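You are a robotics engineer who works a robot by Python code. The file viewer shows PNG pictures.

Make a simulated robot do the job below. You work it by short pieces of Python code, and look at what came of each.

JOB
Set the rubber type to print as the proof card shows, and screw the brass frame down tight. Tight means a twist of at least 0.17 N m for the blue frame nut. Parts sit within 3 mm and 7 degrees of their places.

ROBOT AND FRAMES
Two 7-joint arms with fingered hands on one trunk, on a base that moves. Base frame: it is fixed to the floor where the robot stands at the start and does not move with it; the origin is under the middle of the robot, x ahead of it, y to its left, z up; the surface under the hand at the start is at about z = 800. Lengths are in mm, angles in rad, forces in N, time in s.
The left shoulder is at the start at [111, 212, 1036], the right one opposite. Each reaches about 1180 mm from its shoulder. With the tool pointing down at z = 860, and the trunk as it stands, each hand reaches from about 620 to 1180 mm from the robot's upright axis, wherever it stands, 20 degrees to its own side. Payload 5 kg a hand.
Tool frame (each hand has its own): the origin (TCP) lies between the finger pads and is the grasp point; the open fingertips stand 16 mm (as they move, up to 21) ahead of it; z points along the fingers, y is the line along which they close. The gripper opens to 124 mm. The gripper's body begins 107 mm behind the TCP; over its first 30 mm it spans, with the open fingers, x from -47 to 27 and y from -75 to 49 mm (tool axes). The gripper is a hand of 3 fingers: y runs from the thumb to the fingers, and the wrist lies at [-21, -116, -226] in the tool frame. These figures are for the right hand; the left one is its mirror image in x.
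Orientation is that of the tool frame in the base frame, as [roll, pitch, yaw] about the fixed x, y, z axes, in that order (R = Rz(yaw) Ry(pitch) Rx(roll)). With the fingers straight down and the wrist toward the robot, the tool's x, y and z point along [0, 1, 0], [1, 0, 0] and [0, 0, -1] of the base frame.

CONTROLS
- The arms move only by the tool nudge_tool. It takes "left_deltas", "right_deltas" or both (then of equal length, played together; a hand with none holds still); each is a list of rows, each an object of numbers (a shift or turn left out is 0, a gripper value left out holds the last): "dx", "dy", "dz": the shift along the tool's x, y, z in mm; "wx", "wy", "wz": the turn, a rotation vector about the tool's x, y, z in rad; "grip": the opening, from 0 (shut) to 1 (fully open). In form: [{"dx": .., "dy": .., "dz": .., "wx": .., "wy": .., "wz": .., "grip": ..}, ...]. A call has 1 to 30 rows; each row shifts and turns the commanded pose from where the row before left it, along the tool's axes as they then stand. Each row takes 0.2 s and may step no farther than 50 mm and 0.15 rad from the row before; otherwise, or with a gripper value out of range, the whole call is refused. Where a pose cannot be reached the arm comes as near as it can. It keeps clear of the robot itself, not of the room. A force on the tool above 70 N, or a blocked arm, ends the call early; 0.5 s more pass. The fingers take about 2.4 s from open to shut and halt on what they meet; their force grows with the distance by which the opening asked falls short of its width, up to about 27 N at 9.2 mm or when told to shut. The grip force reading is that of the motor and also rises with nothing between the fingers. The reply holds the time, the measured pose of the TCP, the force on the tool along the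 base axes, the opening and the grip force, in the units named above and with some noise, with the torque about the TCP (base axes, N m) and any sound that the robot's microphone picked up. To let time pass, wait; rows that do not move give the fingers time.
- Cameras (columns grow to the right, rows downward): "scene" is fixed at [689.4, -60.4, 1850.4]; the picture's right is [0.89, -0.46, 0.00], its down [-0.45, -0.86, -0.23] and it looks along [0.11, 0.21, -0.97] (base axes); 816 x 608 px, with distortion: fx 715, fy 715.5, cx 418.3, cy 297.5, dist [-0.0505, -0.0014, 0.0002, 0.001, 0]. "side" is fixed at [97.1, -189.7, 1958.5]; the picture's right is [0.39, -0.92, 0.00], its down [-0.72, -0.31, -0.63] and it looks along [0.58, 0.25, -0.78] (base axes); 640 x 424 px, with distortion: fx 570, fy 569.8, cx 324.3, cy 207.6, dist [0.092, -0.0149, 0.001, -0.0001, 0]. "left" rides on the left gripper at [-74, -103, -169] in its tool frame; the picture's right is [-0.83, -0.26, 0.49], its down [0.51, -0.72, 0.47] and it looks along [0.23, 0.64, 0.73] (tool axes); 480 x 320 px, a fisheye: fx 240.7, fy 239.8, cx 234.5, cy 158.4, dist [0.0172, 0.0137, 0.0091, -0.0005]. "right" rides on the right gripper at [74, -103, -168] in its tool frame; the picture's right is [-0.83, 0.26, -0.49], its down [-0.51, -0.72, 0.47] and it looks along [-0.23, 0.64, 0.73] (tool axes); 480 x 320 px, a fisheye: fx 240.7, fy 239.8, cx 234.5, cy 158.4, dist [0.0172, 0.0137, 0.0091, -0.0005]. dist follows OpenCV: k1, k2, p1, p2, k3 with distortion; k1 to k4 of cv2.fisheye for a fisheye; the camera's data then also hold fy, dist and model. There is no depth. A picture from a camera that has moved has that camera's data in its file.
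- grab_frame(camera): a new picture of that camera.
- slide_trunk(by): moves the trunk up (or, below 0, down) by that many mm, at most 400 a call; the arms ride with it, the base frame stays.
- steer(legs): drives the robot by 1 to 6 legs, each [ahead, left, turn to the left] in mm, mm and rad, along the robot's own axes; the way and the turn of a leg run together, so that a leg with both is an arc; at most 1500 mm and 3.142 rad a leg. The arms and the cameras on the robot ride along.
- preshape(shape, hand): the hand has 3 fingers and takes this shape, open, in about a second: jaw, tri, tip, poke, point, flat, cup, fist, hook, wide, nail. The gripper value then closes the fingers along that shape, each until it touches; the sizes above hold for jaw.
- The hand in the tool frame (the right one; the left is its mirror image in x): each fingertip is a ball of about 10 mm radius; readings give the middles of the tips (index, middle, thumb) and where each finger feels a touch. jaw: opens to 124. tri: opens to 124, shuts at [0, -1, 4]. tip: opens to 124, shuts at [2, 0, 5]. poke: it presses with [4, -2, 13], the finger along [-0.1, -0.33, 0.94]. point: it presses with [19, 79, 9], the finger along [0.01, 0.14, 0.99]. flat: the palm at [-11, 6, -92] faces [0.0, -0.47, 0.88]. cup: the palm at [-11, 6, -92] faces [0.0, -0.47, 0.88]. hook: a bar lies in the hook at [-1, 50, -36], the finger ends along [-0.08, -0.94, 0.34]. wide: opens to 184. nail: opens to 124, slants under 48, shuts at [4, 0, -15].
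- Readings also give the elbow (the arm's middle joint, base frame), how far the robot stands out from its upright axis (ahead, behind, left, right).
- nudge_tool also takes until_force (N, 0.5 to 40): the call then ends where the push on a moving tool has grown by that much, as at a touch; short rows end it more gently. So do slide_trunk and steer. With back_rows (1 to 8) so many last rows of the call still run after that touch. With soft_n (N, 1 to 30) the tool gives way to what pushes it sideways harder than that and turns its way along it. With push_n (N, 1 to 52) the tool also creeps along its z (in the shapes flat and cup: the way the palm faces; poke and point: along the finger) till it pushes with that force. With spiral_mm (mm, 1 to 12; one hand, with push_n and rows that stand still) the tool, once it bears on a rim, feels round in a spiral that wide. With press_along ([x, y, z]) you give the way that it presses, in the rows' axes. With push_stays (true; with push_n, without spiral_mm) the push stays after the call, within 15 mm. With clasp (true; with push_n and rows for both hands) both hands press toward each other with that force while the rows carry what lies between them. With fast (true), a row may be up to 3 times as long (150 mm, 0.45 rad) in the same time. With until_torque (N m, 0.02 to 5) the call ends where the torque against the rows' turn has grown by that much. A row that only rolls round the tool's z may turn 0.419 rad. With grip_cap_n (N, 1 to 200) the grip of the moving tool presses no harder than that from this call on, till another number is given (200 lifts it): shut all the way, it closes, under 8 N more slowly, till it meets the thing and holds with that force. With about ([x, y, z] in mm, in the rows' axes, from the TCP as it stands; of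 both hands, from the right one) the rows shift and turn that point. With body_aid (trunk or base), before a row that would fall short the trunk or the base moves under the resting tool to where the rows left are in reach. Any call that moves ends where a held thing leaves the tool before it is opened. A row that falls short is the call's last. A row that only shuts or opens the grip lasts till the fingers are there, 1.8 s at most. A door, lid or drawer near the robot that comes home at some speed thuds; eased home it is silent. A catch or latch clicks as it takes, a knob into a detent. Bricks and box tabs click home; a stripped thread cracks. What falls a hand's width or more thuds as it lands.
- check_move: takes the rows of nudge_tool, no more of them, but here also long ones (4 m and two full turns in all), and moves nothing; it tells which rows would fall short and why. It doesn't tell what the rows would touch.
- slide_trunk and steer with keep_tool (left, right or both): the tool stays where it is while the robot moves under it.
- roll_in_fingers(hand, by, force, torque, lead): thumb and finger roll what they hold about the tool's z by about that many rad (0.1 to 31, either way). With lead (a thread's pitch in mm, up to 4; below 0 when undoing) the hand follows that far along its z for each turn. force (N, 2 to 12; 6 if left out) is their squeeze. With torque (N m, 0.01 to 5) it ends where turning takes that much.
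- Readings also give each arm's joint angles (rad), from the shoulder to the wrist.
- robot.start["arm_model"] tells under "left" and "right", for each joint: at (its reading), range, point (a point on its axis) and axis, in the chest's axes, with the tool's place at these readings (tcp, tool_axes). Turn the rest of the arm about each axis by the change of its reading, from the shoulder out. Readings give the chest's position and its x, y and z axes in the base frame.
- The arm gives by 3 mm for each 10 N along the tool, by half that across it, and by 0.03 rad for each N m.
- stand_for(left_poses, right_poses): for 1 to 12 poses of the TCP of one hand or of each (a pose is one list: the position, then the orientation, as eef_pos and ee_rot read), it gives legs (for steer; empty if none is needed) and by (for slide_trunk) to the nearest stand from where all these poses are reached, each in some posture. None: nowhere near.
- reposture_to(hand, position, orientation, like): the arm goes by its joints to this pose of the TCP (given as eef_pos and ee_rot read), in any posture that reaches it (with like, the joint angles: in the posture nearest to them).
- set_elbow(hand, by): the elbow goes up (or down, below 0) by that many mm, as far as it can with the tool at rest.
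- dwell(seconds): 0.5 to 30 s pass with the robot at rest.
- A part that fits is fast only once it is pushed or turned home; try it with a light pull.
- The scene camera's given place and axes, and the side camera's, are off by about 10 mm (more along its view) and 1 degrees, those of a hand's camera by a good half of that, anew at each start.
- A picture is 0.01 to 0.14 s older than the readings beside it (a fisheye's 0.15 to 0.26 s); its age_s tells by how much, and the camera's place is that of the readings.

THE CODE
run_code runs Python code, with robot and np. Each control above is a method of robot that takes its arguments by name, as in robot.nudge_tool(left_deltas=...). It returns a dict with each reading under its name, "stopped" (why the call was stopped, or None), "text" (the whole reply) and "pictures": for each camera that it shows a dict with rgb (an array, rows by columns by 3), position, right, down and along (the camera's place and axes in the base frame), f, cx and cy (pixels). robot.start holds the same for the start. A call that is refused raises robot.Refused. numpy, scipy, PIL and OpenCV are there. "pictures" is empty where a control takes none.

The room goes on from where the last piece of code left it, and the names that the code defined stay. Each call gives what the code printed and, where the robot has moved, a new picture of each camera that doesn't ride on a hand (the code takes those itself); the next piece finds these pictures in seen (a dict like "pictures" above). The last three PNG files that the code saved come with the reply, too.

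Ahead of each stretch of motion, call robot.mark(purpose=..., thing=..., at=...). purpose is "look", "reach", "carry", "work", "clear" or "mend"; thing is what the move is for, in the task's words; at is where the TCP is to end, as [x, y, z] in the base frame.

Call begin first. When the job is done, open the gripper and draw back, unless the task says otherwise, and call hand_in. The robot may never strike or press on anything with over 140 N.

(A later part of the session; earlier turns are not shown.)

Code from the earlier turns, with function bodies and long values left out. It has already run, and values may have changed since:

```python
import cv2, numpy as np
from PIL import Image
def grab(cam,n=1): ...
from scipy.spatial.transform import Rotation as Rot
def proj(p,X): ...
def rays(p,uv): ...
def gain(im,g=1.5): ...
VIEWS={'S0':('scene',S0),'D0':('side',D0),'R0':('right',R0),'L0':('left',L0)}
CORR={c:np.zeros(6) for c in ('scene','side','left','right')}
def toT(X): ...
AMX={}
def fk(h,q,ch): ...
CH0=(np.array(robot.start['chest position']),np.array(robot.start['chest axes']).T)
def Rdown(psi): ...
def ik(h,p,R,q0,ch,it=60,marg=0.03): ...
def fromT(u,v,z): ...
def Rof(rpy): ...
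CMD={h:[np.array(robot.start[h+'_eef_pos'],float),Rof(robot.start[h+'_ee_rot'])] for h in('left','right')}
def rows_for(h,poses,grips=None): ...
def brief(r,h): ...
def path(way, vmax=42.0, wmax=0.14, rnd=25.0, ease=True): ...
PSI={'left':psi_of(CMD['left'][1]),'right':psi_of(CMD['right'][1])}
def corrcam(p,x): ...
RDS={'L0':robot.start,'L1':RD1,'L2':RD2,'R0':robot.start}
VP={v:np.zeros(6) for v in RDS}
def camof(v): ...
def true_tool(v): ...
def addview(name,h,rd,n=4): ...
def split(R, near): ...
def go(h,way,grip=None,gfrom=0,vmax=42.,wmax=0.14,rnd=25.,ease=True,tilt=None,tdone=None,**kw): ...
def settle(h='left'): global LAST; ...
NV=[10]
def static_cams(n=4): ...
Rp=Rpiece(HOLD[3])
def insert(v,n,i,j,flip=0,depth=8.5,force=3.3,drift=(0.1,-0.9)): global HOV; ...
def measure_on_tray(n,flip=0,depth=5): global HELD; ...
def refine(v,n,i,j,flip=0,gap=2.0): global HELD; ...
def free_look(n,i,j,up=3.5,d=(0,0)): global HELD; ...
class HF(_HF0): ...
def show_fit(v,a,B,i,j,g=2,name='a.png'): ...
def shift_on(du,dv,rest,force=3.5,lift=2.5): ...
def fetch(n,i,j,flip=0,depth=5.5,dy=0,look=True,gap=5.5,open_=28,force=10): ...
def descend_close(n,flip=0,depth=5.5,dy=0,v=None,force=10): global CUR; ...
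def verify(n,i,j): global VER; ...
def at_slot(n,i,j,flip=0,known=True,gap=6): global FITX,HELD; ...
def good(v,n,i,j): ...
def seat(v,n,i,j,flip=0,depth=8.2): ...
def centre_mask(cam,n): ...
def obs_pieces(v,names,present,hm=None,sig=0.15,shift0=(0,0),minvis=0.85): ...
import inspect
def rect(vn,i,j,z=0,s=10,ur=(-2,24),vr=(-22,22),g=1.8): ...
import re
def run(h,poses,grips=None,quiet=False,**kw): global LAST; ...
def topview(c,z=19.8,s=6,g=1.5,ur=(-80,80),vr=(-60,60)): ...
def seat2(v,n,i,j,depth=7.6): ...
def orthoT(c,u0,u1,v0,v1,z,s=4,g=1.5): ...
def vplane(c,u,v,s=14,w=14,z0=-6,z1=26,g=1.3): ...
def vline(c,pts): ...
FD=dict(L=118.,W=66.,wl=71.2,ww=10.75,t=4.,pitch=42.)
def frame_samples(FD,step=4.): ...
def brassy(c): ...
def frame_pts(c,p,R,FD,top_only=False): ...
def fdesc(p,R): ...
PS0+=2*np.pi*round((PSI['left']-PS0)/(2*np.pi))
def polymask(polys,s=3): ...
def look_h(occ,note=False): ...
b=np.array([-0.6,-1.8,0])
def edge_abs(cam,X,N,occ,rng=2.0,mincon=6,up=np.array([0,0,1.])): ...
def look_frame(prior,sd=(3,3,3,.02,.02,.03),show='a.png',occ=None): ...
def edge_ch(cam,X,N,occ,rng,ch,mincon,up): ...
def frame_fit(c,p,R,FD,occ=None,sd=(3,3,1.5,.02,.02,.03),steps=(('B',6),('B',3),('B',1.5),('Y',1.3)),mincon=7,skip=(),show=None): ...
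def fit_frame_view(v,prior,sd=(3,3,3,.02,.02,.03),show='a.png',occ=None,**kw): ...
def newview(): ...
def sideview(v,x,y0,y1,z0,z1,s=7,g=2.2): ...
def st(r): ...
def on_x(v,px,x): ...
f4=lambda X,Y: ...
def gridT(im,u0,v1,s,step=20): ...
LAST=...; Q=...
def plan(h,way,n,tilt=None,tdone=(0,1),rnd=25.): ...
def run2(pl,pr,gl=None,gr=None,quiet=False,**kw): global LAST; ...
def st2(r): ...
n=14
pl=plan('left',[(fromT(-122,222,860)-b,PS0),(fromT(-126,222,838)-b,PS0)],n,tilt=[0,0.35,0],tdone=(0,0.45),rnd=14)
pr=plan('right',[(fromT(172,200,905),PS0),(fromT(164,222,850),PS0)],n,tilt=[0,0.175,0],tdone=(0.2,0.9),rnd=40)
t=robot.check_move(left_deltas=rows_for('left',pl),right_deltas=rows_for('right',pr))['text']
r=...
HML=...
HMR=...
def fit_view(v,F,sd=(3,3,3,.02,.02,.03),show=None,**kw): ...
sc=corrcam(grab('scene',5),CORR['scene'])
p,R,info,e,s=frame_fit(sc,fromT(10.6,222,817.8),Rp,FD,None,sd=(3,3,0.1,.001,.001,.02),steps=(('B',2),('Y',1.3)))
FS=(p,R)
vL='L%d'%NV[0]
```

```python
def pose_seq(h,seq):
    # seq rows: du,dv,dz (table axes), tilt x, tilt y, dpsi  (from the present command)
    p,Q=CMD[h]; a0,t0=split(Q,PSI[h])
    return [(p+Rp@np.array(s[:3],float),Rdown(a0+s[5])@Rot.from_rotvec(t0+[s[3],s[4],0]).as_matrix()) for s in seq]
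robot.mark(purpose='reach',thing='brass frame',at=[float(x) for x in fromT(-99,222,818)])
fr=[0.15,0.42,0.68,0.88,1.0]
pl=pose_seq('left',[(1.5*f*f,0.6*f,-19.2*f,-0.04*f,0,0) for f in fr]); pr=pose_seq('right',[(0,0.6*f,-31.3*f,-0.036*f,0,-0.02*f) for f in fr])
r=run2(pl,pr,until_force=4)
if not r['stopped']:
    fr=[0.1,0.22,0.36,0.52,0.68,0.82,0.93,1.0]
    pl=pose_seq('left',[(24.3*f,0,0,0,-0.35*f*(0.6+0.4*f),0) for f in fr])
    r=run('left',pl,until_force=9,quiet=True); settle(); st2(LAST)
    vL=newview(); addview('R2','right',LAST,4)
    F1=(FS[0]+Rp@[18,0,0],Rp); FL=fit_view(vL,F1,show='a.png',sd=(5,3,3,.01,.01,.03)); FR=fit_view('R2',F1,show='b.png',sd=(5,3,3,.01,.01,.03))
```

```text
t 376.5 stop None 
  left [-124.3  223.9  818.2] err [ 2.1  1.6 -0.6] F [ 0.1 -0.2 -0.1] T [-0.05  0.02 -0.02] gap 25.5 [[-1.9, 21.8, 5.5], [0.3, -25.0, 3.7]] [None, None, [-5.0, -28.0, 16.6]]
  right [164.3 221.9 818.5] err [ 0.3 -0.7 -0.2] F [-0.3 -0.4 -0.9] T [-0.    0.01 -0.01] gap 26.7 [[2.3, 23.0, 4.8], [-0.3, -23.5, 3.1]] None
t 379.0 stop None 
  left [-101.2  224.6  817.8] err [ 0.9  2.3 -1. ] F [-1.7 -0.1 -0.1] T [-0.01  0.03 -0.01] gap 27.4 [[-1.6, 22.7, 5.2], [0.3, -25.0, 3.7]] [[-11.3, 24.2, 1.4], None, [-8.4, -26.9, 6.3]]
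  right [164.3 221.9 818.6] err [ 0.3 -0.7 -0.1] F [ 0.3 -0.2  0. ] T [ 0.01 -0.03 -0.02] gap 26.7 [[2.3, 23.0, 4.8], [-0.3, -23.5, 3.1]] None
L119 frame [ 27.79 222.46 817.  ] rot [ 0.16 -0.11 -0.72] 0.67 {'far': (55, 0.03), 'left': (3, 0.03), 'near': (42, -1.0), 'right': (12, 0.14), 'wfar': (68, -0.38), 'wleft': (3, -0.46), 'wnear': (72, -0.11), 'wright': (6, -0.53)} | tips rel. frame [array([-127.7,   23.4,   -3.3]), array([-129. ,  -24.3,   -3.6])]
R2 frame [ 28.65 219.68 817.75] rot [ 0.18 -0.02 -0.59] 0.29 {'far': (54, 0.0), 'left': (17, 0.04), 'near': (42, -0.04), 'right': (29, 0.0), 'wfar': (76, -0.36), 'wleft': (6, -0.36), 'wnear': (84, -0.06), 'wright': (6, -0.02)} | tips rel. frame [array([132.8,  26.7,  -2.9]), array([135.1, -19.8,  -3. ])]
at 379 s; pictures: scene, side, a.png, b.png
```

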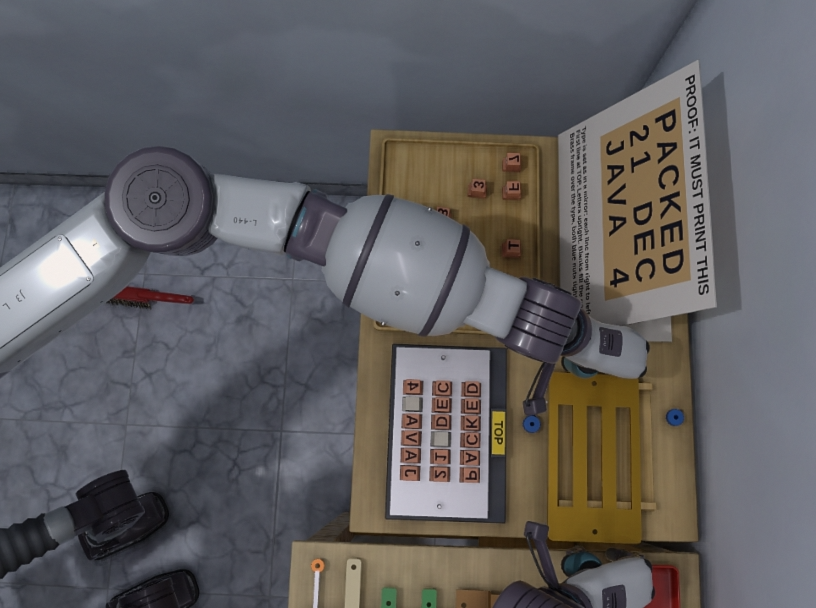

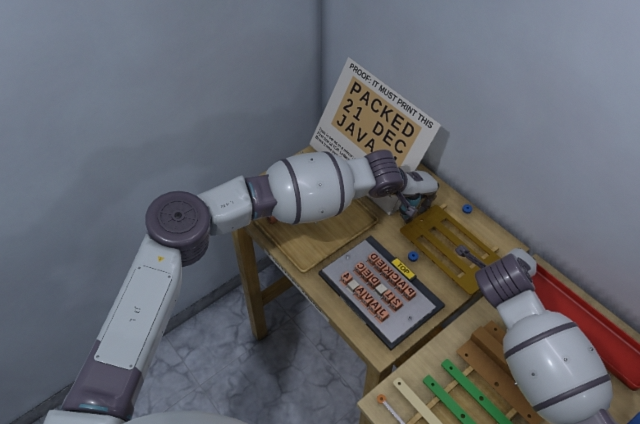

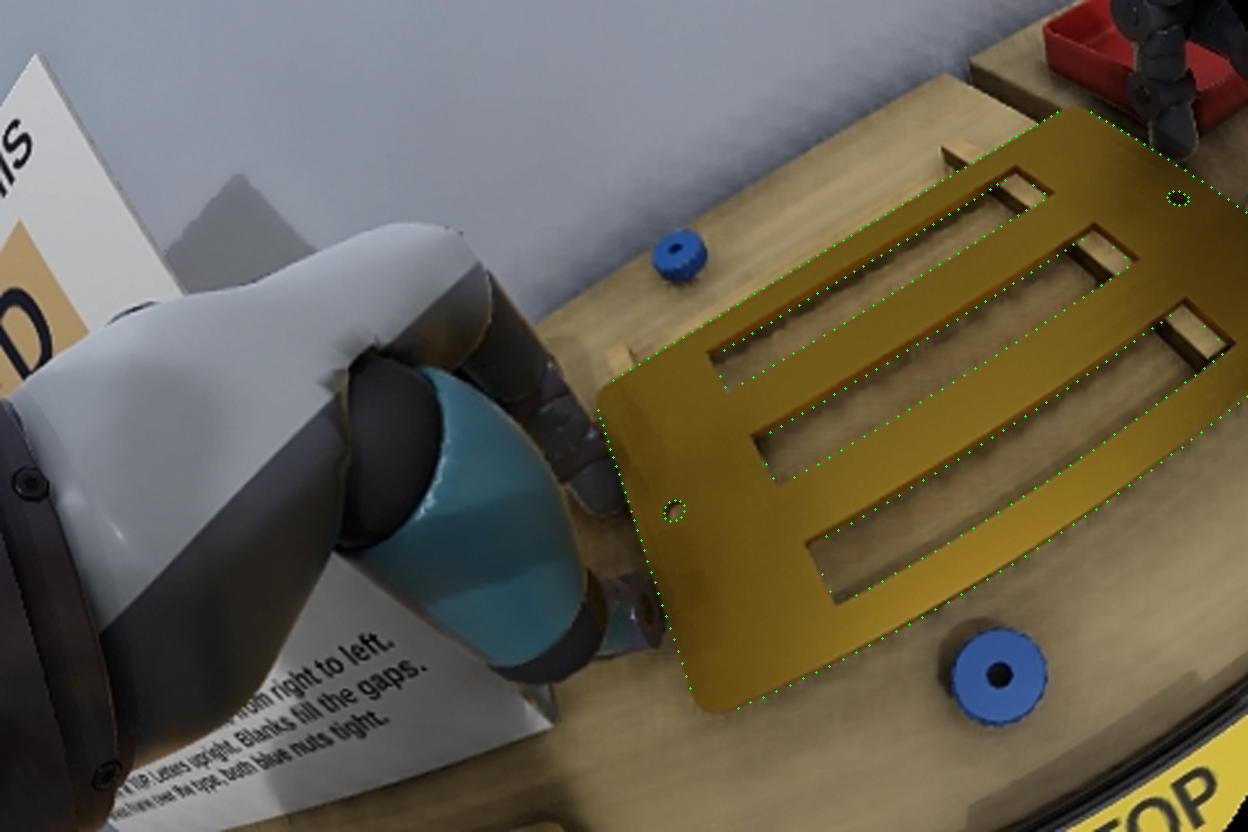

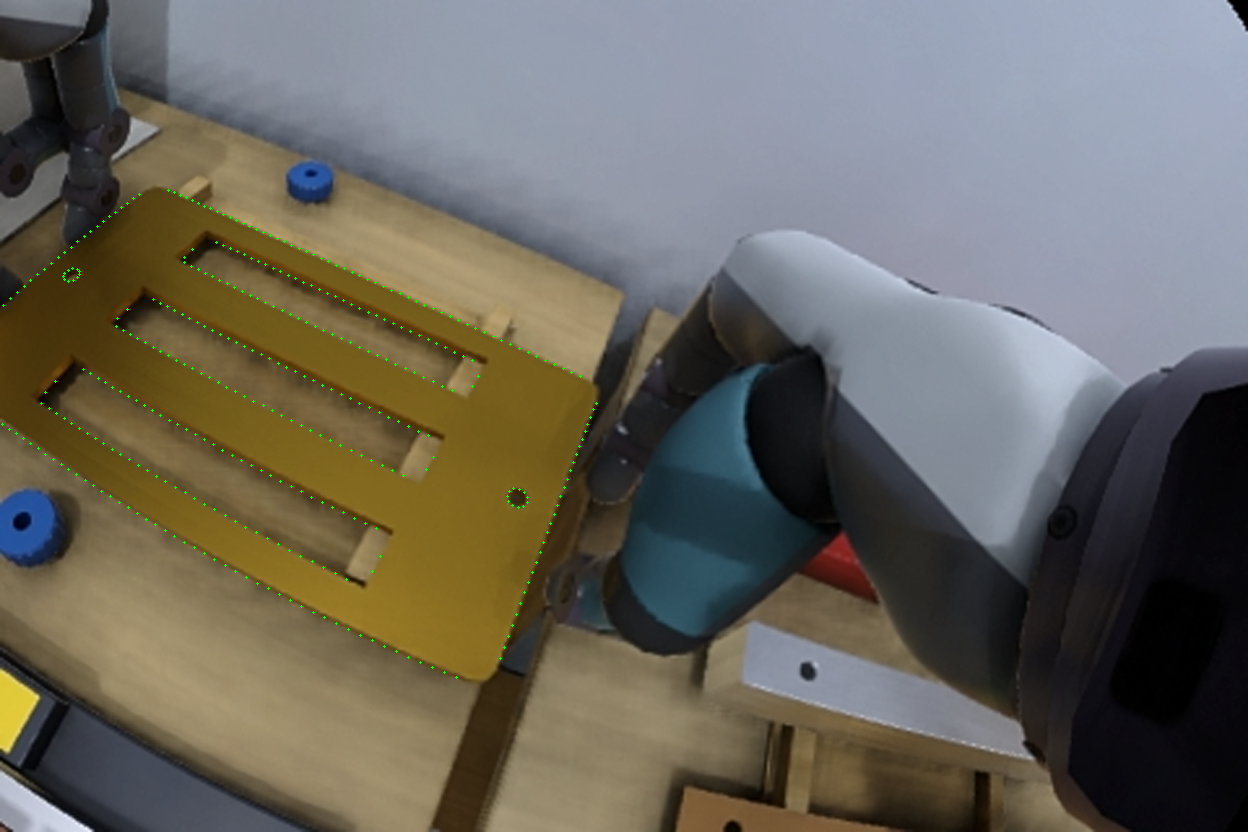

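```python
robot.mark(purpose='reach',thing='brass frame',at=[float(x) for x in fromT(155,219,818)])
K=10
pl=pose_seq('left',[(0,0,0,0,0,0)]*2+[(0.55*k,0,0,0,0,0) for k in range(1,K+1)])
pr=pose_seq('right',[(-2.5,-1.8,0,0,0,-0.008),(-5,-3,0,0,0,-0.012)]+[(-5-0.95*k,-3,0,0,0,-0.012) for k in range(1,K+1)])
r=run2(pl,pr,until_force=14); settle(); st2(LAST)
def look2(F,show=True,sd=(3,3,3,.02,.02,.02)):
    global NR
    vL=newview(); NR+=1; vR='R%d'%NR; addview(vR,'right',LAST,4)
    return vL,vR,fit_view(vL,F,show='a.png' if show else None,sd=sd),fit_view(vR,F,show='b.png' if show else None,sd=sd)
NR=2
vL,vR,FL,FR=look2((0.5*(FL[0]+FR[0])-Rp@[1,0,0],FR[1]))
```

```text
t 381.9 stop None 
  left [-98.9 222.4 817.6] err [-2.3  0.1 -1.2] F [-9.8 -0.6  0.9] T [ 0.   -0.02  0.16] gap 26.6 [[-2.4, 22.3, 5.0], [1.0, -21.6, 3.0]] [[-8.9, 24.1, 2.4], None, [-8.2, -23.6, -0.5]]
  right [153.2 221.4 819.8] err [3.7 1.8 1.1] F [13.2 -1.2  1.3] T [-0.02 -0.05 -0.08] gap 24.7 [[1.0, 22.7, 5.2], [-0.3, -23.7, 4.3]] [[7.7, 23.2, 5.8], None, [6.9, -24.5, 5.2]]
t 382.4 stop None 
  left [-98.6 222.1 817.7] err [-2.1 -0.2 -1.1] F [-11.3  -0.1   1.1] T [0.04 0.01 0.22] gap 25.2 [[-2.4, 22.3, 5.0], [2.2, -21.7, 3.0]] [[-8.7, 24.1, 2.0], None, [-8.2, -22.8, 1.3]]
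  right [153.3 221.6 819.7] err [3.8 2.  1. ] F [13.  -1.1  1.1] T [ 0.01 -0.02 -0.05] gap 26.3 [[2.1, 23.2, 5.0], [-1.1, -24.6, 2.3]] [[8.1, 22.7, 7.2], None, [7.1, -24.2, 5.0]]
L120 frame [ 28.19 222.3  817.09] rot [-0.12 -0.19 -0.67] 0.52 {'far': (55, -0.02), 'left': (3, -0.06), 'near': (43, -0.08), 'right': (19, 0.0), 'wfar': (77, -0.42), 'wleft': (5, -0.31), 'wnear': (79, -0.05), 'wright': (6, -0.52)} | tips rel. frame [array([-124.9,   20.9,   -3.1]), array([-128.6,  -23.2,   -2.8])]
R3 frame [ 26.78 221.51 818.65] rot [ 0.27  0.13 -0.58] 0.29 {'far': (53, 0.01), 'left': (16, 0.05), 'near': (40, 0.05), 'right': (5, 0.01), 'wfar': (78, -0.41), 'wleft': (6, -0.43), 'wnear': (85, -0.04), 'wright': (6, -0.04)} | tips rel. frame [array([124.3,  24.7,  -2.5]), array([126.6, -23.2,  -1.9])]
at 382 s; pictures: scene, side, a.png, b.png
```

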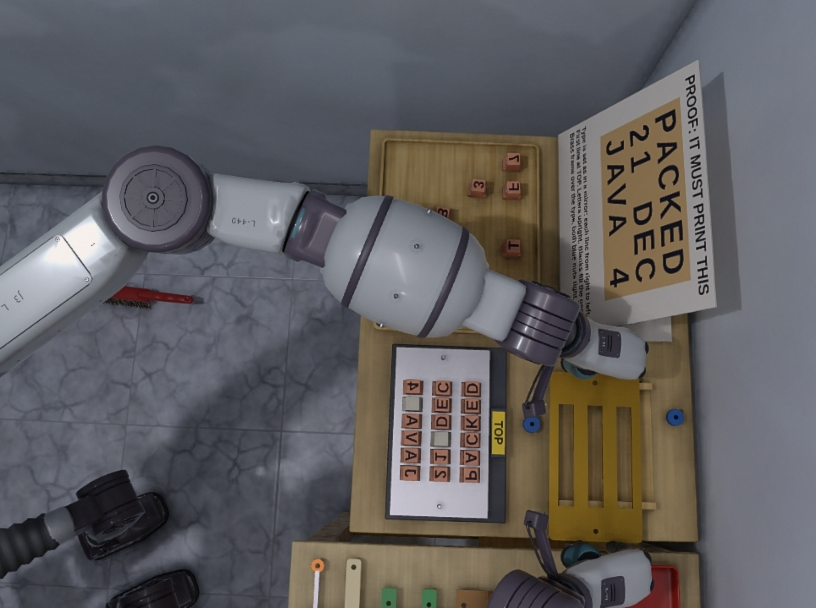

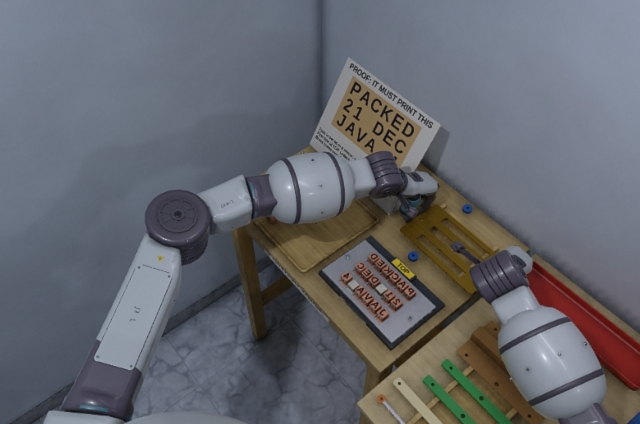

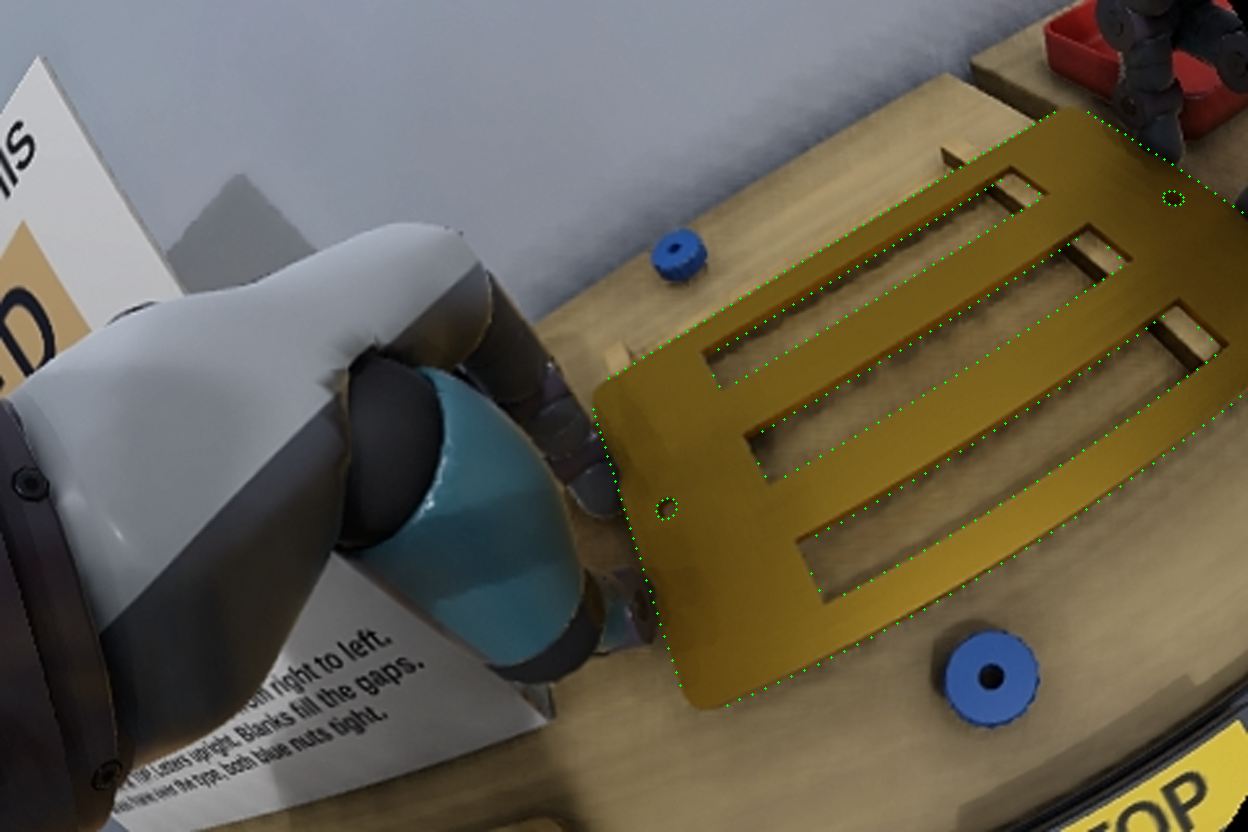

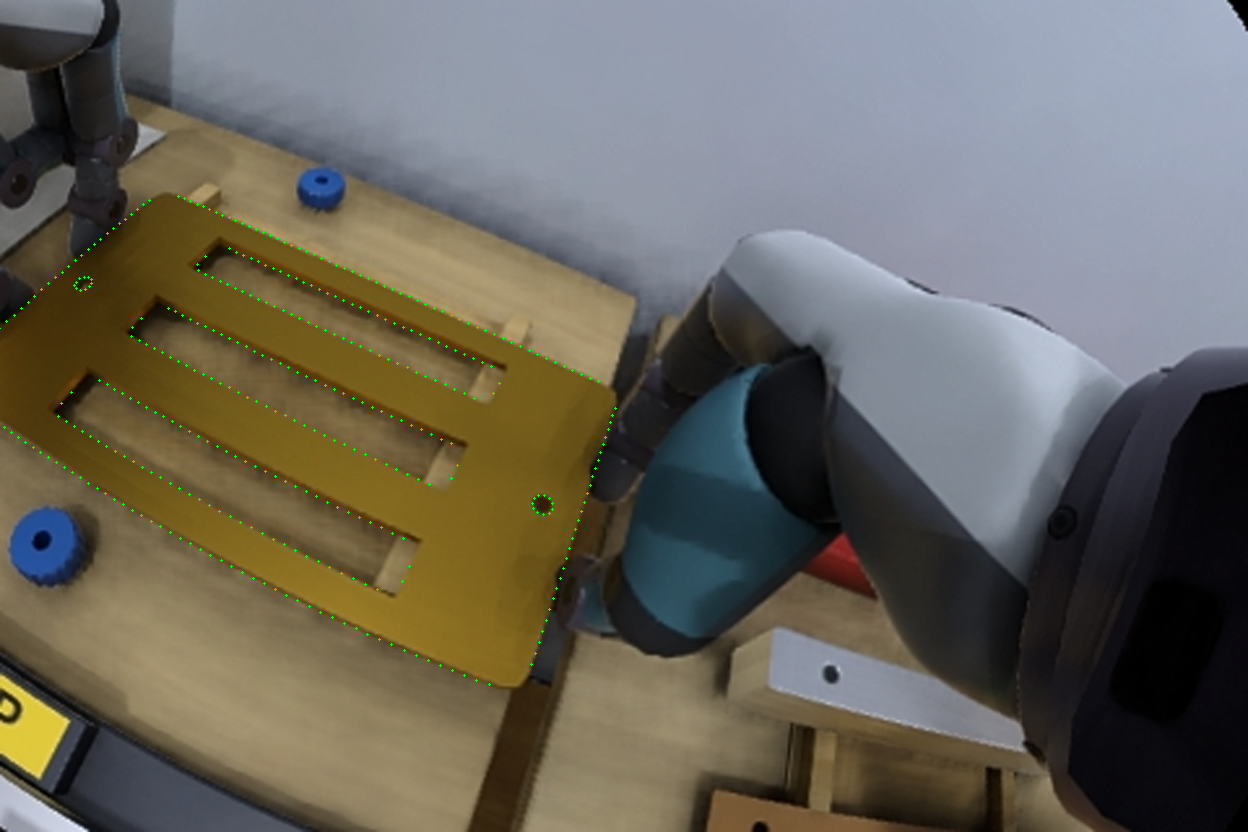

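```python
robot.mark(purpose='carry',thing='brass frame',at=[float(x) for x in fromT(-126,0,832)])
zs=[0,0,0,1.5,3.5,6,8,9]; fs=[0.35,0.7,1,1,1,1,1,1]
pl=pose_seq('left',[(3.8*f,0,z,0,0,0.04*f) for f,z in zip(fs,zs)]); pr=pose_seq('right',[(-3.2*f,0,z,0,0,-0.008*f) for f,z in zip(fs,zs)])
r=run2(pl,pr,quiet=True); settle(); st2(LAST)
vL,vR,FL,FR=look2((0.5*(FL[0]+FR[0])+[0,0,4],FR[1]),sd=(3,3,5,.03,.03,.02))
```

```text
t 385.2 stop None 
  left [-94.8 223.1 830.4] err [-2.   0.8  2.6] F [-9.8  0.3  5.3] T [0.02 0.08 0.09] gap 25.8 [[-1.9, 22.2, 4.4], [3.0, -21.5, 3.0]] [[-5.4, 25.5, 14.7], None, [-1.1, -22.6, 11.3]]
  right [150.4 219.  829. ] err [ 4.1 -0.6  1.3] F [11.3 -0.4  1.9] T [ 0.04 -0.17  0.11] gap 26.2 [[1.6, 21.3, 5.9], [1.6, -24.4, 3.6]] [[5.3, 23.8, 15.8], None, [4.2, -26.6, 12.6]]
L121 frame [ 27.25 223.51 817.77] rot [-0.05  0.05 -1.94] 0.55 {'far': (54, 0.02), 'left': (3, -0.02), 'near': (43, -0.54), 'right': (18, -0.07), 'wfar': (59, -0.44), 'wleft': (3, -0.29), 'wnear': (82, -0.07), 'wright': (6, -0.07)} | tips rel. frame [array([-121.8,   17.9,    9.1]), array([-123.3,  -26. ,    8.6])]
R4 frame [ 24.78 220.87 818.23] rot [ 0.21 -0.03 -2.06] 0.28 {'far': (54, 0.03), 'left': (19, 0.01), 'near': (44, 0.02), 'right': (6, -0.03), 'wfar': (86, -0.36), 'wleft': (6, -0.29), 'wnear': (78, -0.04), 'wright': (6, -0.1)} | tips rel. frame [array([123.2,  24.2,   5.9]), array([123.3, -21.6,   6.6])]
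at 385 s; pictures: scene, side, a.png, b.png
```

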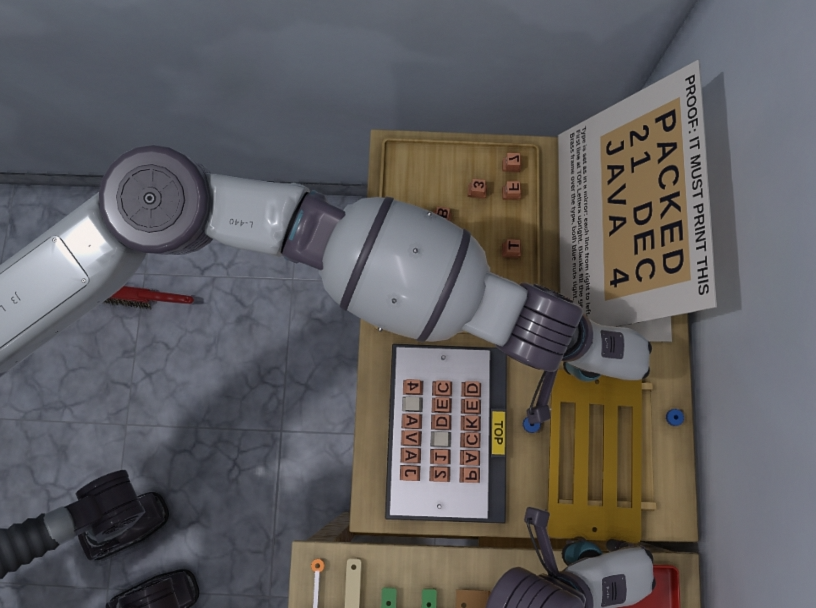

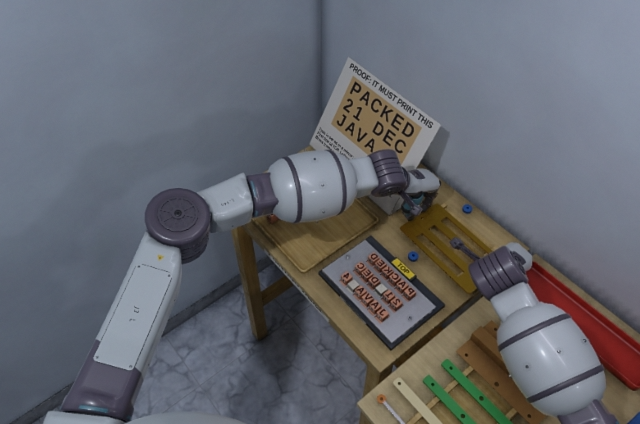

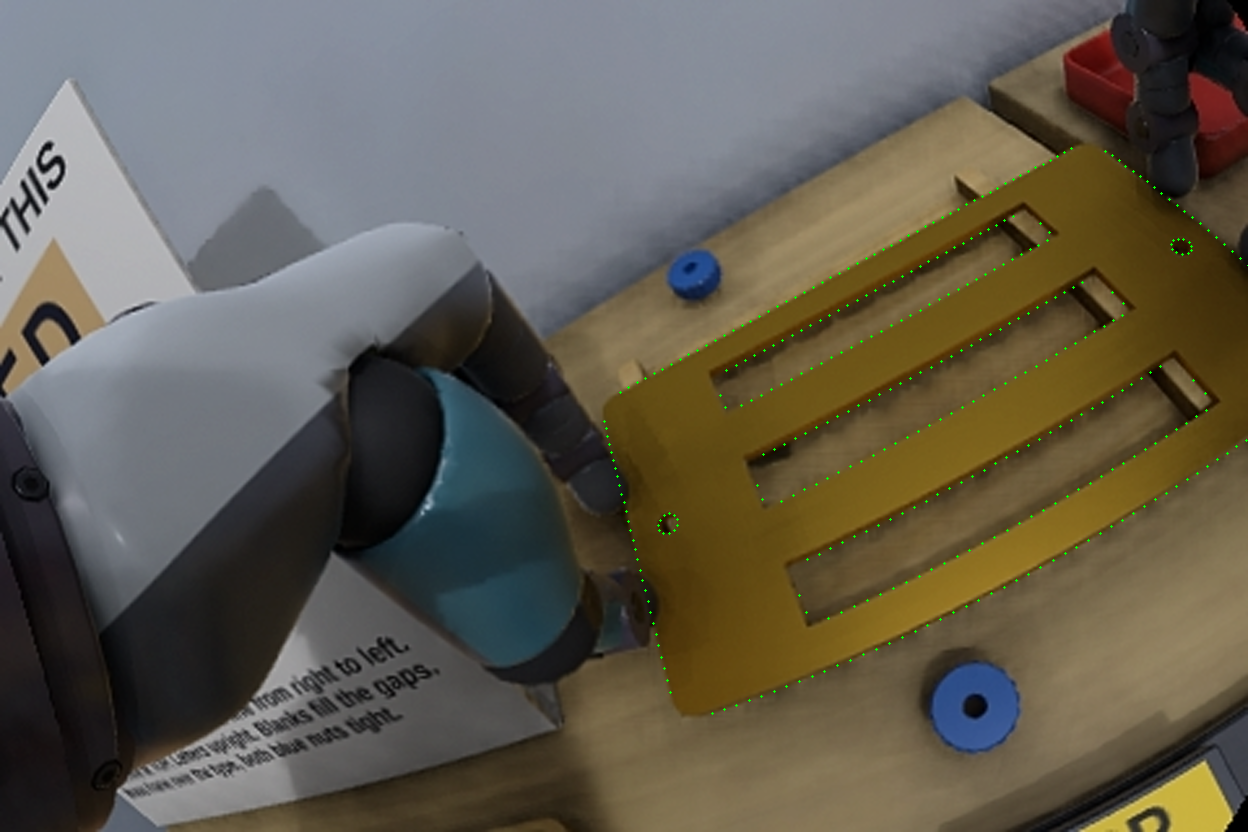

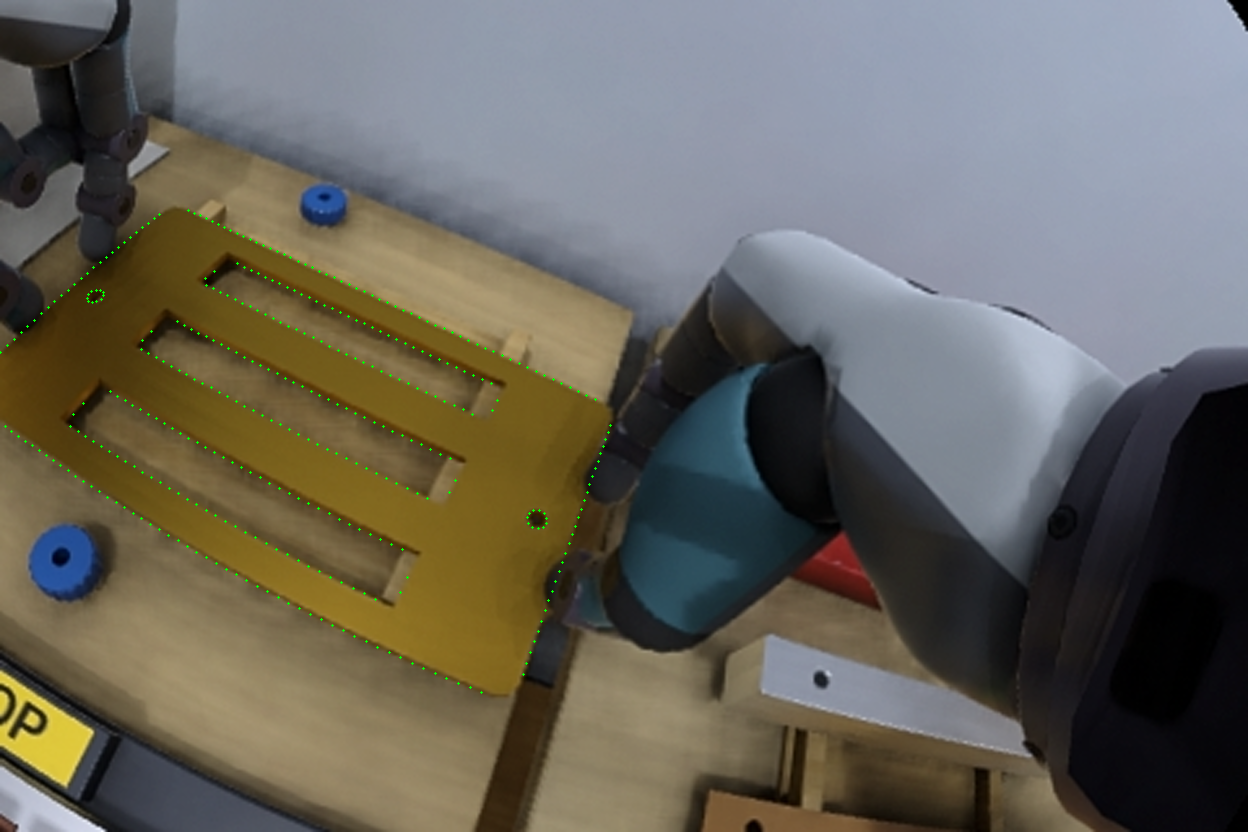

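```python
ims=[cv2.resize(gain(VIEWS[k][1]['rgb'][195:265,215:275],2.2),None,fx=8,fy=8,interpolation=cv2.INTER_CUBIC) for k in('L118','L119')]
ims.append(cv2.resize(gain(VIEWS['R4'][1]['rgb'][30:150,0:90],2.4),(420,560),interpolation=cv2.INTER_CUBIC))
Image.fromarray(np.hstack(ims)).save('a.png')
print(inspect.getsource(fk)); print(AMX['left']['rng'],AMX['right']['rng']); print(LAST['left_joint angles'],LAST['right_joint angles'],LAST['chest position'],LAST['chest axes'])
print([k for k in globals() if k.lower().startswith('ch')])
```

```text
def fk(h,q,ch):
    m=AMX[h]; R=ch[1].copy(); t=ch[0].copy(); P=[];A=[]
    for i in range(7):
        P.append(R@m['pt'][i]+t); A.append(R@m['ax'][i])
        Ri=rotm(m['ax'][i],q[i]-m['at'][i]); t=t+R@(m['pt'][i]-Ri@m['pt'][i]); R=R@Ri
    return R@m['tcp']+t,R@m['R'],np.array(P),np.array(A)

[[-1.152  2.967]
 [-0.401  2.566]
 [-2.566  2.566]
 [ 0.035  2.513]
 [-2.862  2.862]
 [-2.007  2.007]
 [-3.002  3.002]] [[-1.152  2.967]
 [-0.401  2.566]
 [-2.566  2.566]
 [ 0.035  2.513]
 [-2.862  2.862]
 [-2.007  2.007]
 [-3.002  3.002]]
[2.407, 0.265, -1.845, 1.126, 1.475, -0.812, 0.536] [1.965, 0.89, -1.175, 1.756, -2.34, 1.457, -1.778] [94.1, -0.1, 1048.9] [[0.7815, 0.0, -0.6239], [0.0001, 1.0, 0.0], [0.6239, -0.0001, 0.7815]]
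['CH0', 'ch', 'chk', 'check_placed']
at 385 s; pictures: a.png
```

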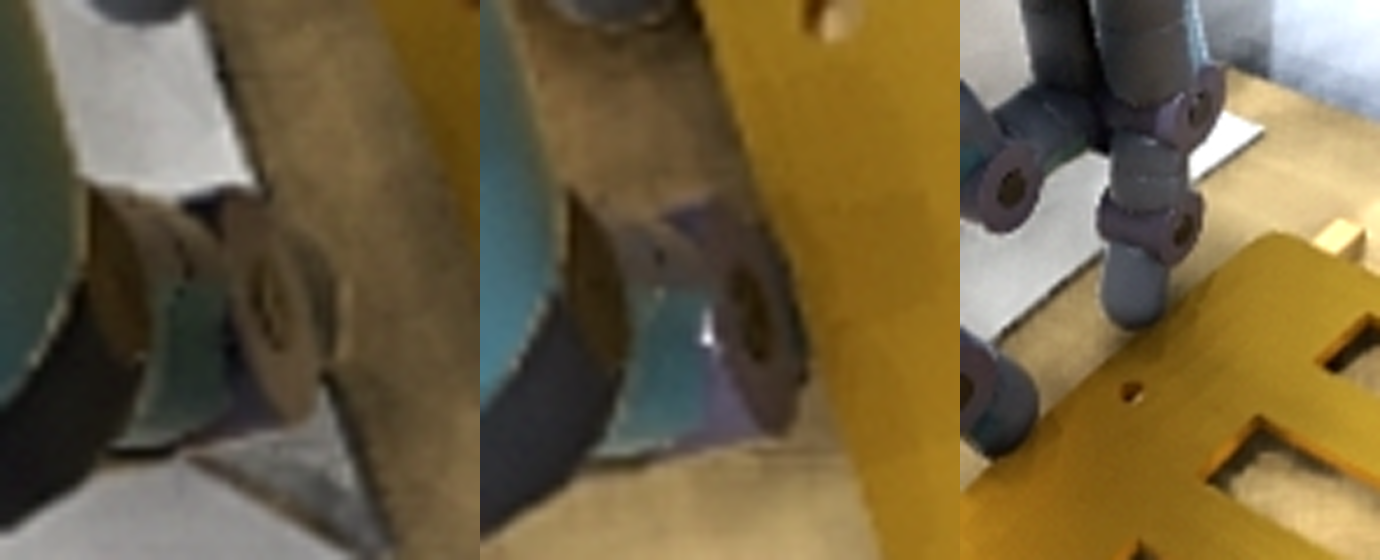

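```python
print('thumb IP',[on_x('L118',(248.1,232.7),x).round(1) for x in(-11,-12.7,-14)],RDS['L118']['left_fingertips'][2])
def on_x2(vc,vt,px,x):
    c=camof(vc); p,R=true_tool(vt); d=R.T@rays(c,np.array([px],float))[0]; o=R.T@(c['position']-p); return o+d*(x-o[0])/d[0]
for nm,px,xs in(('PIP',(51,51),(-16,-22)),('DIP',(47.4,78.5),(-13,-17)),('midPIP',(10.5,69.5),(3,6)),('tip',(37,93),(-2,-4))): print(nm,[on_x2('R4','L121',px,x).round(1) for x in xs])
def hand_spheres(h,gap=26):
    g=(gap-26)/2
    S=[(-2,22+g,6,10,'itip'),(-5,28+g*.9,-17,11,'i'),(-11,40+g*.6,-42,12,'i'),(-15,43,-65,12,'i'),(-16,42,-88,13,'i'),
       (15,42,-88,13,'m'),(15,28,-60,12,'m'),(15,12,-42,12,'m'),(13,-3,-55,11,'m'),(12,-3,-71,10,'m'),
       (0,-25-g,6,10,'ttip'),(0,-28-g*.9,-20,13,'t'),(-2,-42-g*.6,-42,15,'t'),(-4,-48-g*.4,-62,20,'t'),(-6,-48,-90,24,'t'),(-4,-45,-115,25,'t')]
    for x in(-12,24):
        for y,z in((35,-100),(25,-125),(5,-145),(-20,-160),(0,-110),(-30,-130)): S.append((x,y,z,17,'s'))
    S+=[(18,-55,-170,40,'w'),(20,-85,-198,48,'w'),(21,-116,-226,68,'w'),(-74,-103,-169,22,'cam')]
    P=np.array([s[:3] for s in S],float); 
    if h=='right': P[:,0]*=-1
    return P,np.array([s[3] for s in S],float),np.array([s[4] for s in S])
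def boxd(P,lo,hi): return np.linalg.norm(np.maximum(np.maximum(np.array(lo)-P,P-np.array(hi)),0),axis=1)
def card_d(P):
    a=np.array([134,230.])/np.hypot(134,230); s=(P[:,1:]-[178,800])@a; d=(P[:,1:]-[178,800])@[-a[1],a[0]]
    return boxd(np.c_[P[:,0],s,d],(-470,0,-1),(-145,272,1))
def clear(h,p,R,gap=26):
    P,r,K=hand_spheres(h,gap); W=toT(p+P@R.T); notip=~np.isin(K,['itip','ttip'])
    return dict(card=(card_d(W)-r).min(),wall=(372-W[:,1]-r).min(),table=(W[:,2]-r-799.5)[notip].min(),red=(boxd(W,(175,246,790),(480,340,826))-r).min(),bar=(boxd(W,(216,178,790),(450,204,838))-r).min(),brk=(boxd(W,(214,70,790),(450,106,846))-r).min()),W,K
def ori(yaw,tilt,back,lean=0):
    return Rp@Rot.from_rotvec([np.radians(back),0,0]).as_matrix()@Rp.T@Rdown(PS0+np.radians(yaw))@Rot.from_rotvec([np.radians(tilt),0,0]).as_matrix()@Rot.from_rotvec([0,np.radians(lean),0]).as_matrix()
chest=lambda r:(np.array(r['chest position'],float),np.array(r['chest axes'],float).T)
print(fk('left',LAST['left_joint angles'],chest(LAST))[0],LAST['left_eef_pos'], fk('left',LAST['left_joint angles'],CH0)[0])
print((Rp.T@ori(-50,-25,15)).round(2))
```

```text
thumb IP [array([-11. , -33.1, -14.9]), array([-12.7, -35.1, -19.5]), array([-14. , -36.7, -23.1])] [0.3, -25.0, 3.7]
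PIP [array([-16. ,  40.9, -43.5]), array([-22. ,  35.5, -48.4])]
DIP [array([-13. ,  31.1, -12.8]), array([-17. ,  27.7, -16.7])]
midPIP [array([  3. ,  -0.1, -41.8]), array([  6. ,   1.7, -39.6])]
tip [array([-2. , 19.9,  3.8]), array([-4. , 18.4,  1.8])]
[1004.582  -65.644  830.394] [1003.9, -67.2, 830.4] [1005.253  -65.904  829.053]
[[-0.64  0.69  0.32]
 [ 0.74  0.45  0.5 ]
 [ 0.2   0.56 -0.81]]
at 385 s; pictures: none, as the robot has not moved
```

```python
ch=chest(LAST); qL=np.array(LAST['left_joint angles']); qR=np.array(LAST['right_joint angles'])
def ik_path(h,q,poses,n=6):
    p0,R0=fk(h,q,ch)[:2]; worst=0; qs=[]
    for p,R in poses:
        for t in np.arange(1,n+1)/n:
            q,e=ik(h,p0+(p-p0)*t,R0@Rot.from_rotvec(t*Rot.from_matrix(R0.T@R).as_rotvec()).as_matrix(),q,ch); worst=max(worst,e)
        qs.append(q); p0,R0=p,R
    return qs,worst
def marg(h,q): return np.minimum(q-AMX[h]['rng'][:,0],AMX[h]['rng'][:,1]-q)
out=[]
for gap in(26,50):
  for yaw in(-35,-45,-55,-65):
    for tilt in(-10,-18,-25):
      for back in(0,10,20):
        R=ori(yaw,tilt,back); tip=np.array([0,-25-(gap-26)/2,3.5]); sl=np.radians(23-(gap-26)*.23); d=Rp.T@R@[0,np.sin(sl),np.cos(sl)]
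        p=fromT(-100,223,811.5)-R@tip; c,W,K=clear('left',p,R,gap); ih=W[K=='itip'][0]
        if min(c['card'],c['table'])<4 or ih[2]-11-817.8<6: continue
        p2=fromT(-126,0,832)-R@tip
        qs,e=ik_path('left',qL,[(p,R),(p2,R)])
        out.append((gap,yaw,tilt,back,round(np.degrees(np.arctan2(d[0],-d[2]))),round(c['card']),round(c['table']),ih.round(0),round(e,3),marg('left',qs[0]).min().round(2),marg('left',qs[0]).argmin(),marg('left',qs[1]).min().round(2),marg('left',qs[1]).argmin()))
for o in out: print(*o)
for lean in(25,30,35):
    R=ori(0,-2,0,lean); p=fromT(152,220,810)-R@[0.5,0,4]; print(lean,{k:round(x) for k,x in clear('right',p,R)[0].items()})
    qs,e=ik_path('right',qR,[(p,R),(fromT(126,0,832)-R@[0.5,0,4],R)]); print(e,[marg('right',q).round(2) for q in qs])
```

```text
26 -35 -18 20 36 17 16 [-72. 253. 835.] 0 0.84 1 0.66 3
26 -35 -25 10 38 14 17 [-73. 254. 835.] 0 0.81 1 0.71 3
26 -35 -25 20 45 14 14 [-73. 250. 840.] 0 0.81 4 0.66 3
26 -45 -25 20 49 9 15 [-68. 245. 838.] 0 0.7 4 0.74 4
50 -35 -10 20 21 22 19 [-58. 273. 840.] 0 0.78 1 0.68 3
50 -35 -18 10 25 18 19 [-59. 274. 840.] 0 0.76 1 0.73 3
50 -35 -18 20 29 19 17 [-59. 268. 849.] 0 0.82 1 0.67 3
50 -35 -25 0 28 12 20 [-61. 275. 839.] 0 0.72 1 0.79 3
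50 -35 -25 10 32 16 18 [-61. 270. 848.] 0 0.78 1 0.72 3
50 -35 -25 20 38 16 15 [-61. 263. 855.] 0 0.81 4 0.67 3
50 -45 -10 20 24 18 19 [-49. 265. 837.] 0 0.75 1 0.74 3
50 -45 -18 10 29 13 19 [-50. 266. 839.] 0 0.7 1 0.81 3
50 -45 -18 20 33 15 17 [-50. 260. 846.] 0 0.77 1 0.74 3
50 -45 -25 0 33 7 20 [-52. 268. 839.] 0 0.65 1 0.82 4
50 -45 -25 10 37 11 18 [-52. 262. 847.] 0 0.72 1 0.8 3
50 -45 -25 20 42 11 16 [-52. 256. 853.] 0 0.71 4 0.75 3
50 -55 -18 10 33 8 20 [-43. 257. 837.] 0 0.63 1 0.78 4
50 -55 -18 20 36 11 18 [-43. 252. 843.] 0 0.71 1 0.77 4
50 -55 -25 10 40 4 18 [-45. 254. 845.] 0 0.64 1 0.69 4
50 -55 -25 20 45 7 16 [-45. 247. 850.] 0 0.64 4 0.67 4
50 -65 -18 20 38 6 18 [-37. 242. 839.] 0 0.64 1 0.7 4
25 {'card': 287, 'wall': 99, 'table': 18, 'red': 8, 'bar': 24, 'brk': 58}
0 [array([1.13, 1.4 , 1.47, 0.71, 0.56, 0.86, 1.3 ]), array([1.15, 1.42, 1.46, 0.19, 0.45, 0.52, 1.68])]
30 {'card': 287, 'wall': 99, 'table': 17, 'red': 6, 'bar': 19, 'brk': 55}
0 [array([1.17, 1.43, 1.49, 0.69, 0.57, 0.95, 1.33]), array([1.2 , 1.46, 1.49, 0.17, 0.42, 0.61, 1.72])]
35 {'card': 286, 'wall': 99, 'table': 16, 'red': 4, 'bar': 15, 'brk': 52}
0 [array([1.21, 1.46, 1.51, 0.69, 0.58, 1.04, 1.37]), array([1.26, 1.47, 1.52, 0.15, 0.38, 0.71, 1.76])]
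at 385 s; pictures: none, as the robot has not moved
```

```python
def hand_model(h,G):
    a=np.radians(0.305*(G-26)); K0=np.array([42,-88.]); rot=np.array([[np.cos(a),np.sin(a)],[-np.sin(a),np.cos(a)]])
    J=[np.r_[x,K0+rot@(np.array(yz)-K0)] for x,yz in((-16,(42,-88)),(-10,(41,-43)),(-4.5,(30,-14)),(-1.3,(22,5.2)))]
    g=(G-26)/2; st_=np.radians(23-0.27*(G-26)); tt=np.array([0,-24.5-g*.97,3.5-1.8*((G-26)/98)**2]); dt=np.array([0,np.sin(st_),np.cos(st_)])
    S=[(*J[3],10,'itip'),(*J[2],11.5,'i'),(*(J[1]+J[2])/2,10,'i'),(*J[1],13,'i'),(*(J[0]+J[1])/2,12,'i'),(*J[0],13,'i'),
       (15,42,-88,13,'m'),(15,22,-63,12,'m'),(15,2,-41,13,'m'),(13,-12,-55,11,'m'),(12,-3,-71,10,'m'),
       (*tt,13,'ttip'),(*(tt-25*dt),14,'t'),(-2,-45-g*.5,-42,15,'t'),(-4,-48-g*.3,-62,20,'t'),(-6,-48,-90,24,'t'),(-4,-45,-115,25,'t')]
    for x in(-12,24):
        for y,z in((35,-100),(25,-125),(5,-145),(-20,-160),(0,-110),(-30,-130)): S.append((x,y,z,17,'s'))
    S+=[(18,-55,-170,40,'w'),(20,-85,-198,48,'w'),(21,-116,-226,68,'w'),(-74,-103,-169,22,'cam')]
    P=np.array([s[:3] for s in S],float); di=(J[3]-J[2])/np.linalg.norm(J[3]-J[2])
    if h=='right': P[:,0]*=-1; di=di*[-1,1,1]
    return P,np.array([s[3] for s in S],float),np.array([s[4] for s in S]),di,dt
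def nail_depth(d,sgn,R):
    e=np.array([0,d[2],-d[1]])*sgn; e/=np.linalg.norm(e); s=np.cross(d,e)
    return max(10,max(-(R@(10.3*d+9*e+k*4.5*s))[2] for k in(-1,1)))
def clear(h,p,R,G):
    P,r,K,di,dt=hand_model(h,G); W=toT(p+P@R.T); o=K!='itip'
    tray=np.minimum(np.minimum(boxd(W,(-151,-100,790),(-144,146,819)),boxd(W,(-450,139,790),(-144,146,819))),np.minimum(boxd(W,(-450,-100,790),(-144,146,804)),boxd(W,(-450,-100,790),(-144,-93,819))))
    return dict(card=(card_d(W)-r).min(),wall=(372-W[:,1]-r).min(),table=(boxd(W,(-460,-120,700),(900,372,799.5))-r)[o].min(),tray=(tray-r)[o].min(),hold=(boxd(W,(-124,-74,790),(124,93,823))-r)[o].min(),
      red=(boxd(W,(175,246,790),(480,340,826))-r).min(),bar=(boxd(W,(216,178,790),(450,204,838))-r).min(),brk=(boxd(W,(214,70,790),(450,106,846))-r).min()),W,K
out=[]
for G in(70,90,110,124):
  P,r,K,di,dt=hand_model('left',G)
  for yaw in range(-50,21,10):
    for tilt in(0,4,8,12,16):
      for lean in(-22,-27,-32,-38):
        R=ori(yaw,tilt,0,lean); nd=nail_depth(di,1,R); d=Rp.T@R@di; hh=813.8-799.8-nd
        gam=min(np.degrees(np.arcsin(np.clip(hh/7.8,0,1))),np.degrees(np.arctan2(d[0],-d[2])))
        p=fromT(-99,220,799.8+nd)-R@P[0]; c,W,_=clear('left',p,R,G)
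        if min(c.values())>3: out.append((round(gam),G,yaw,tilt,lean,round(hh,1),round(np.degrees(np.arctan2(d[0],-d[2]))),{k:round(x) for k,x in c.items() if x<30},W[K=='ttip'][0].round(0)))
out.sort(key=lambda o:-o[0])
for o in out[:25]: print(*o)
```

```text
15 124 0 12 -27 2.0 18 {'card': 6, 'table': 21, 'tray': 29, 'hold': 6} [-101.   80.  842.]
15 124 10 12 -27 2.0 19 {'card': 14, 'table': 21, 'hold': 6} [-76.  82. 842.]
15 124 20 12 -27 2.0 18 {'card': 17, 'table': 21, 'hold': 6} [-53.  88. 842.]
14 90 10 4 -22 1.9 14 {'card': 10, 'table': 10, 'hold': 6} [-83. 112. 823.]
14 90 10 4 -27 1.8 19 {'card': 9, 'table': 10, 'tray': 28, 'hold': 6} [-83. 112. 822.]
14 90 20 4 -22 1.9 15 {'card': 17, 'table': 10, 'hold': 10} [-64. 116. 823.]
14 90 20 4 -27 1.8 20 {'card': 15, 'table': 10, 'hold': 10} [-64. 116. 822.]
14 90 20 4 -38 1.9 30 {'card': 6, 'table': 9, 'tray': 22, 'hold': 10} [-65. 116. 822.]
14 124 0 12 -32 1.9 23 {'card': 5, 'table': 20, 'tray': 25, 'hold': 6} [-101.   80.  842.]
14 124 10 12 -22 2.2 14 {'card': 15, 'table': 21, 'hold': 6} [-76.  82. 842.]
14 124 10 12 -32 1.9 23 {'card': 10, 'table': 20, 'tray': 28, 'hold': 6} [-76.  82. 842.]
14 124 10 12 -38 1.9 29 {'card': 5, 'table': 19, 'tray': 23, 'hold': 6} [-76.  82. 842.]
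14 124 20 12 -22 2.2 14 {'card': 22, 'table': 21, 'hold': 6} [-53.  88. 842.]
14 124 20 12 -32 1.9 23 {'card': 14, 'table': 20, 'hold': 6} [-53.  88. 842.]
14 124 20 12 -38 1.9 29 {'card': 9, 'table': 19, 'tray': 30, 'hold': 6} [-53.  88. 842.]
13 90 10 4 -32 1.8 24 {'card': 7, 'table': 10, 'tray': 24, 'hold': 6} [-83. 112. 822.]
13 90 20 4 -32 1.8 24 {'card': 11, 'table': 10, 'tray': 27, 'hold': 10} [-65. 116. 822.]
13 124 0 12 -22 2.2 13 {'card': 8, 'table': 21, 'hold': 6} [-101.   80.  842.]
12 110 10 12 -22 1.7 15 {'card': 9, 'table': 21, 'hold': 5} [-79.  95. 841.]
12 110 20 12 -22 1.7 16 {'card': 16, 'table': 21, 'hold': 6} [-58. 101. 841.]
12 124 0 16 -22 1.7 13 {'card': 3, 'table': 21, 'hold': 16} [-101.   83.  852.]
12 124 10 16 -22 1.7 14 {'card': 10, 'table': 21, 'hold': 16} [-77.  84. 852.]
12 124 20 16 -22 1.7 15 {'card': 17, 'table': 21, 'hold': 16} [-53.  90. 852.]
11 90 10 8 -22 1.4 15 {'card': 6, 'table': 18, 'hold': 8} [-83. 113. 831.]
11 90 20 8 -22 1.4 16 {'card': 13, 'table': 18, 'hold': 12} [-64. 117. 831.]
at 385 s; pictures: none, as the robot has not moved
```

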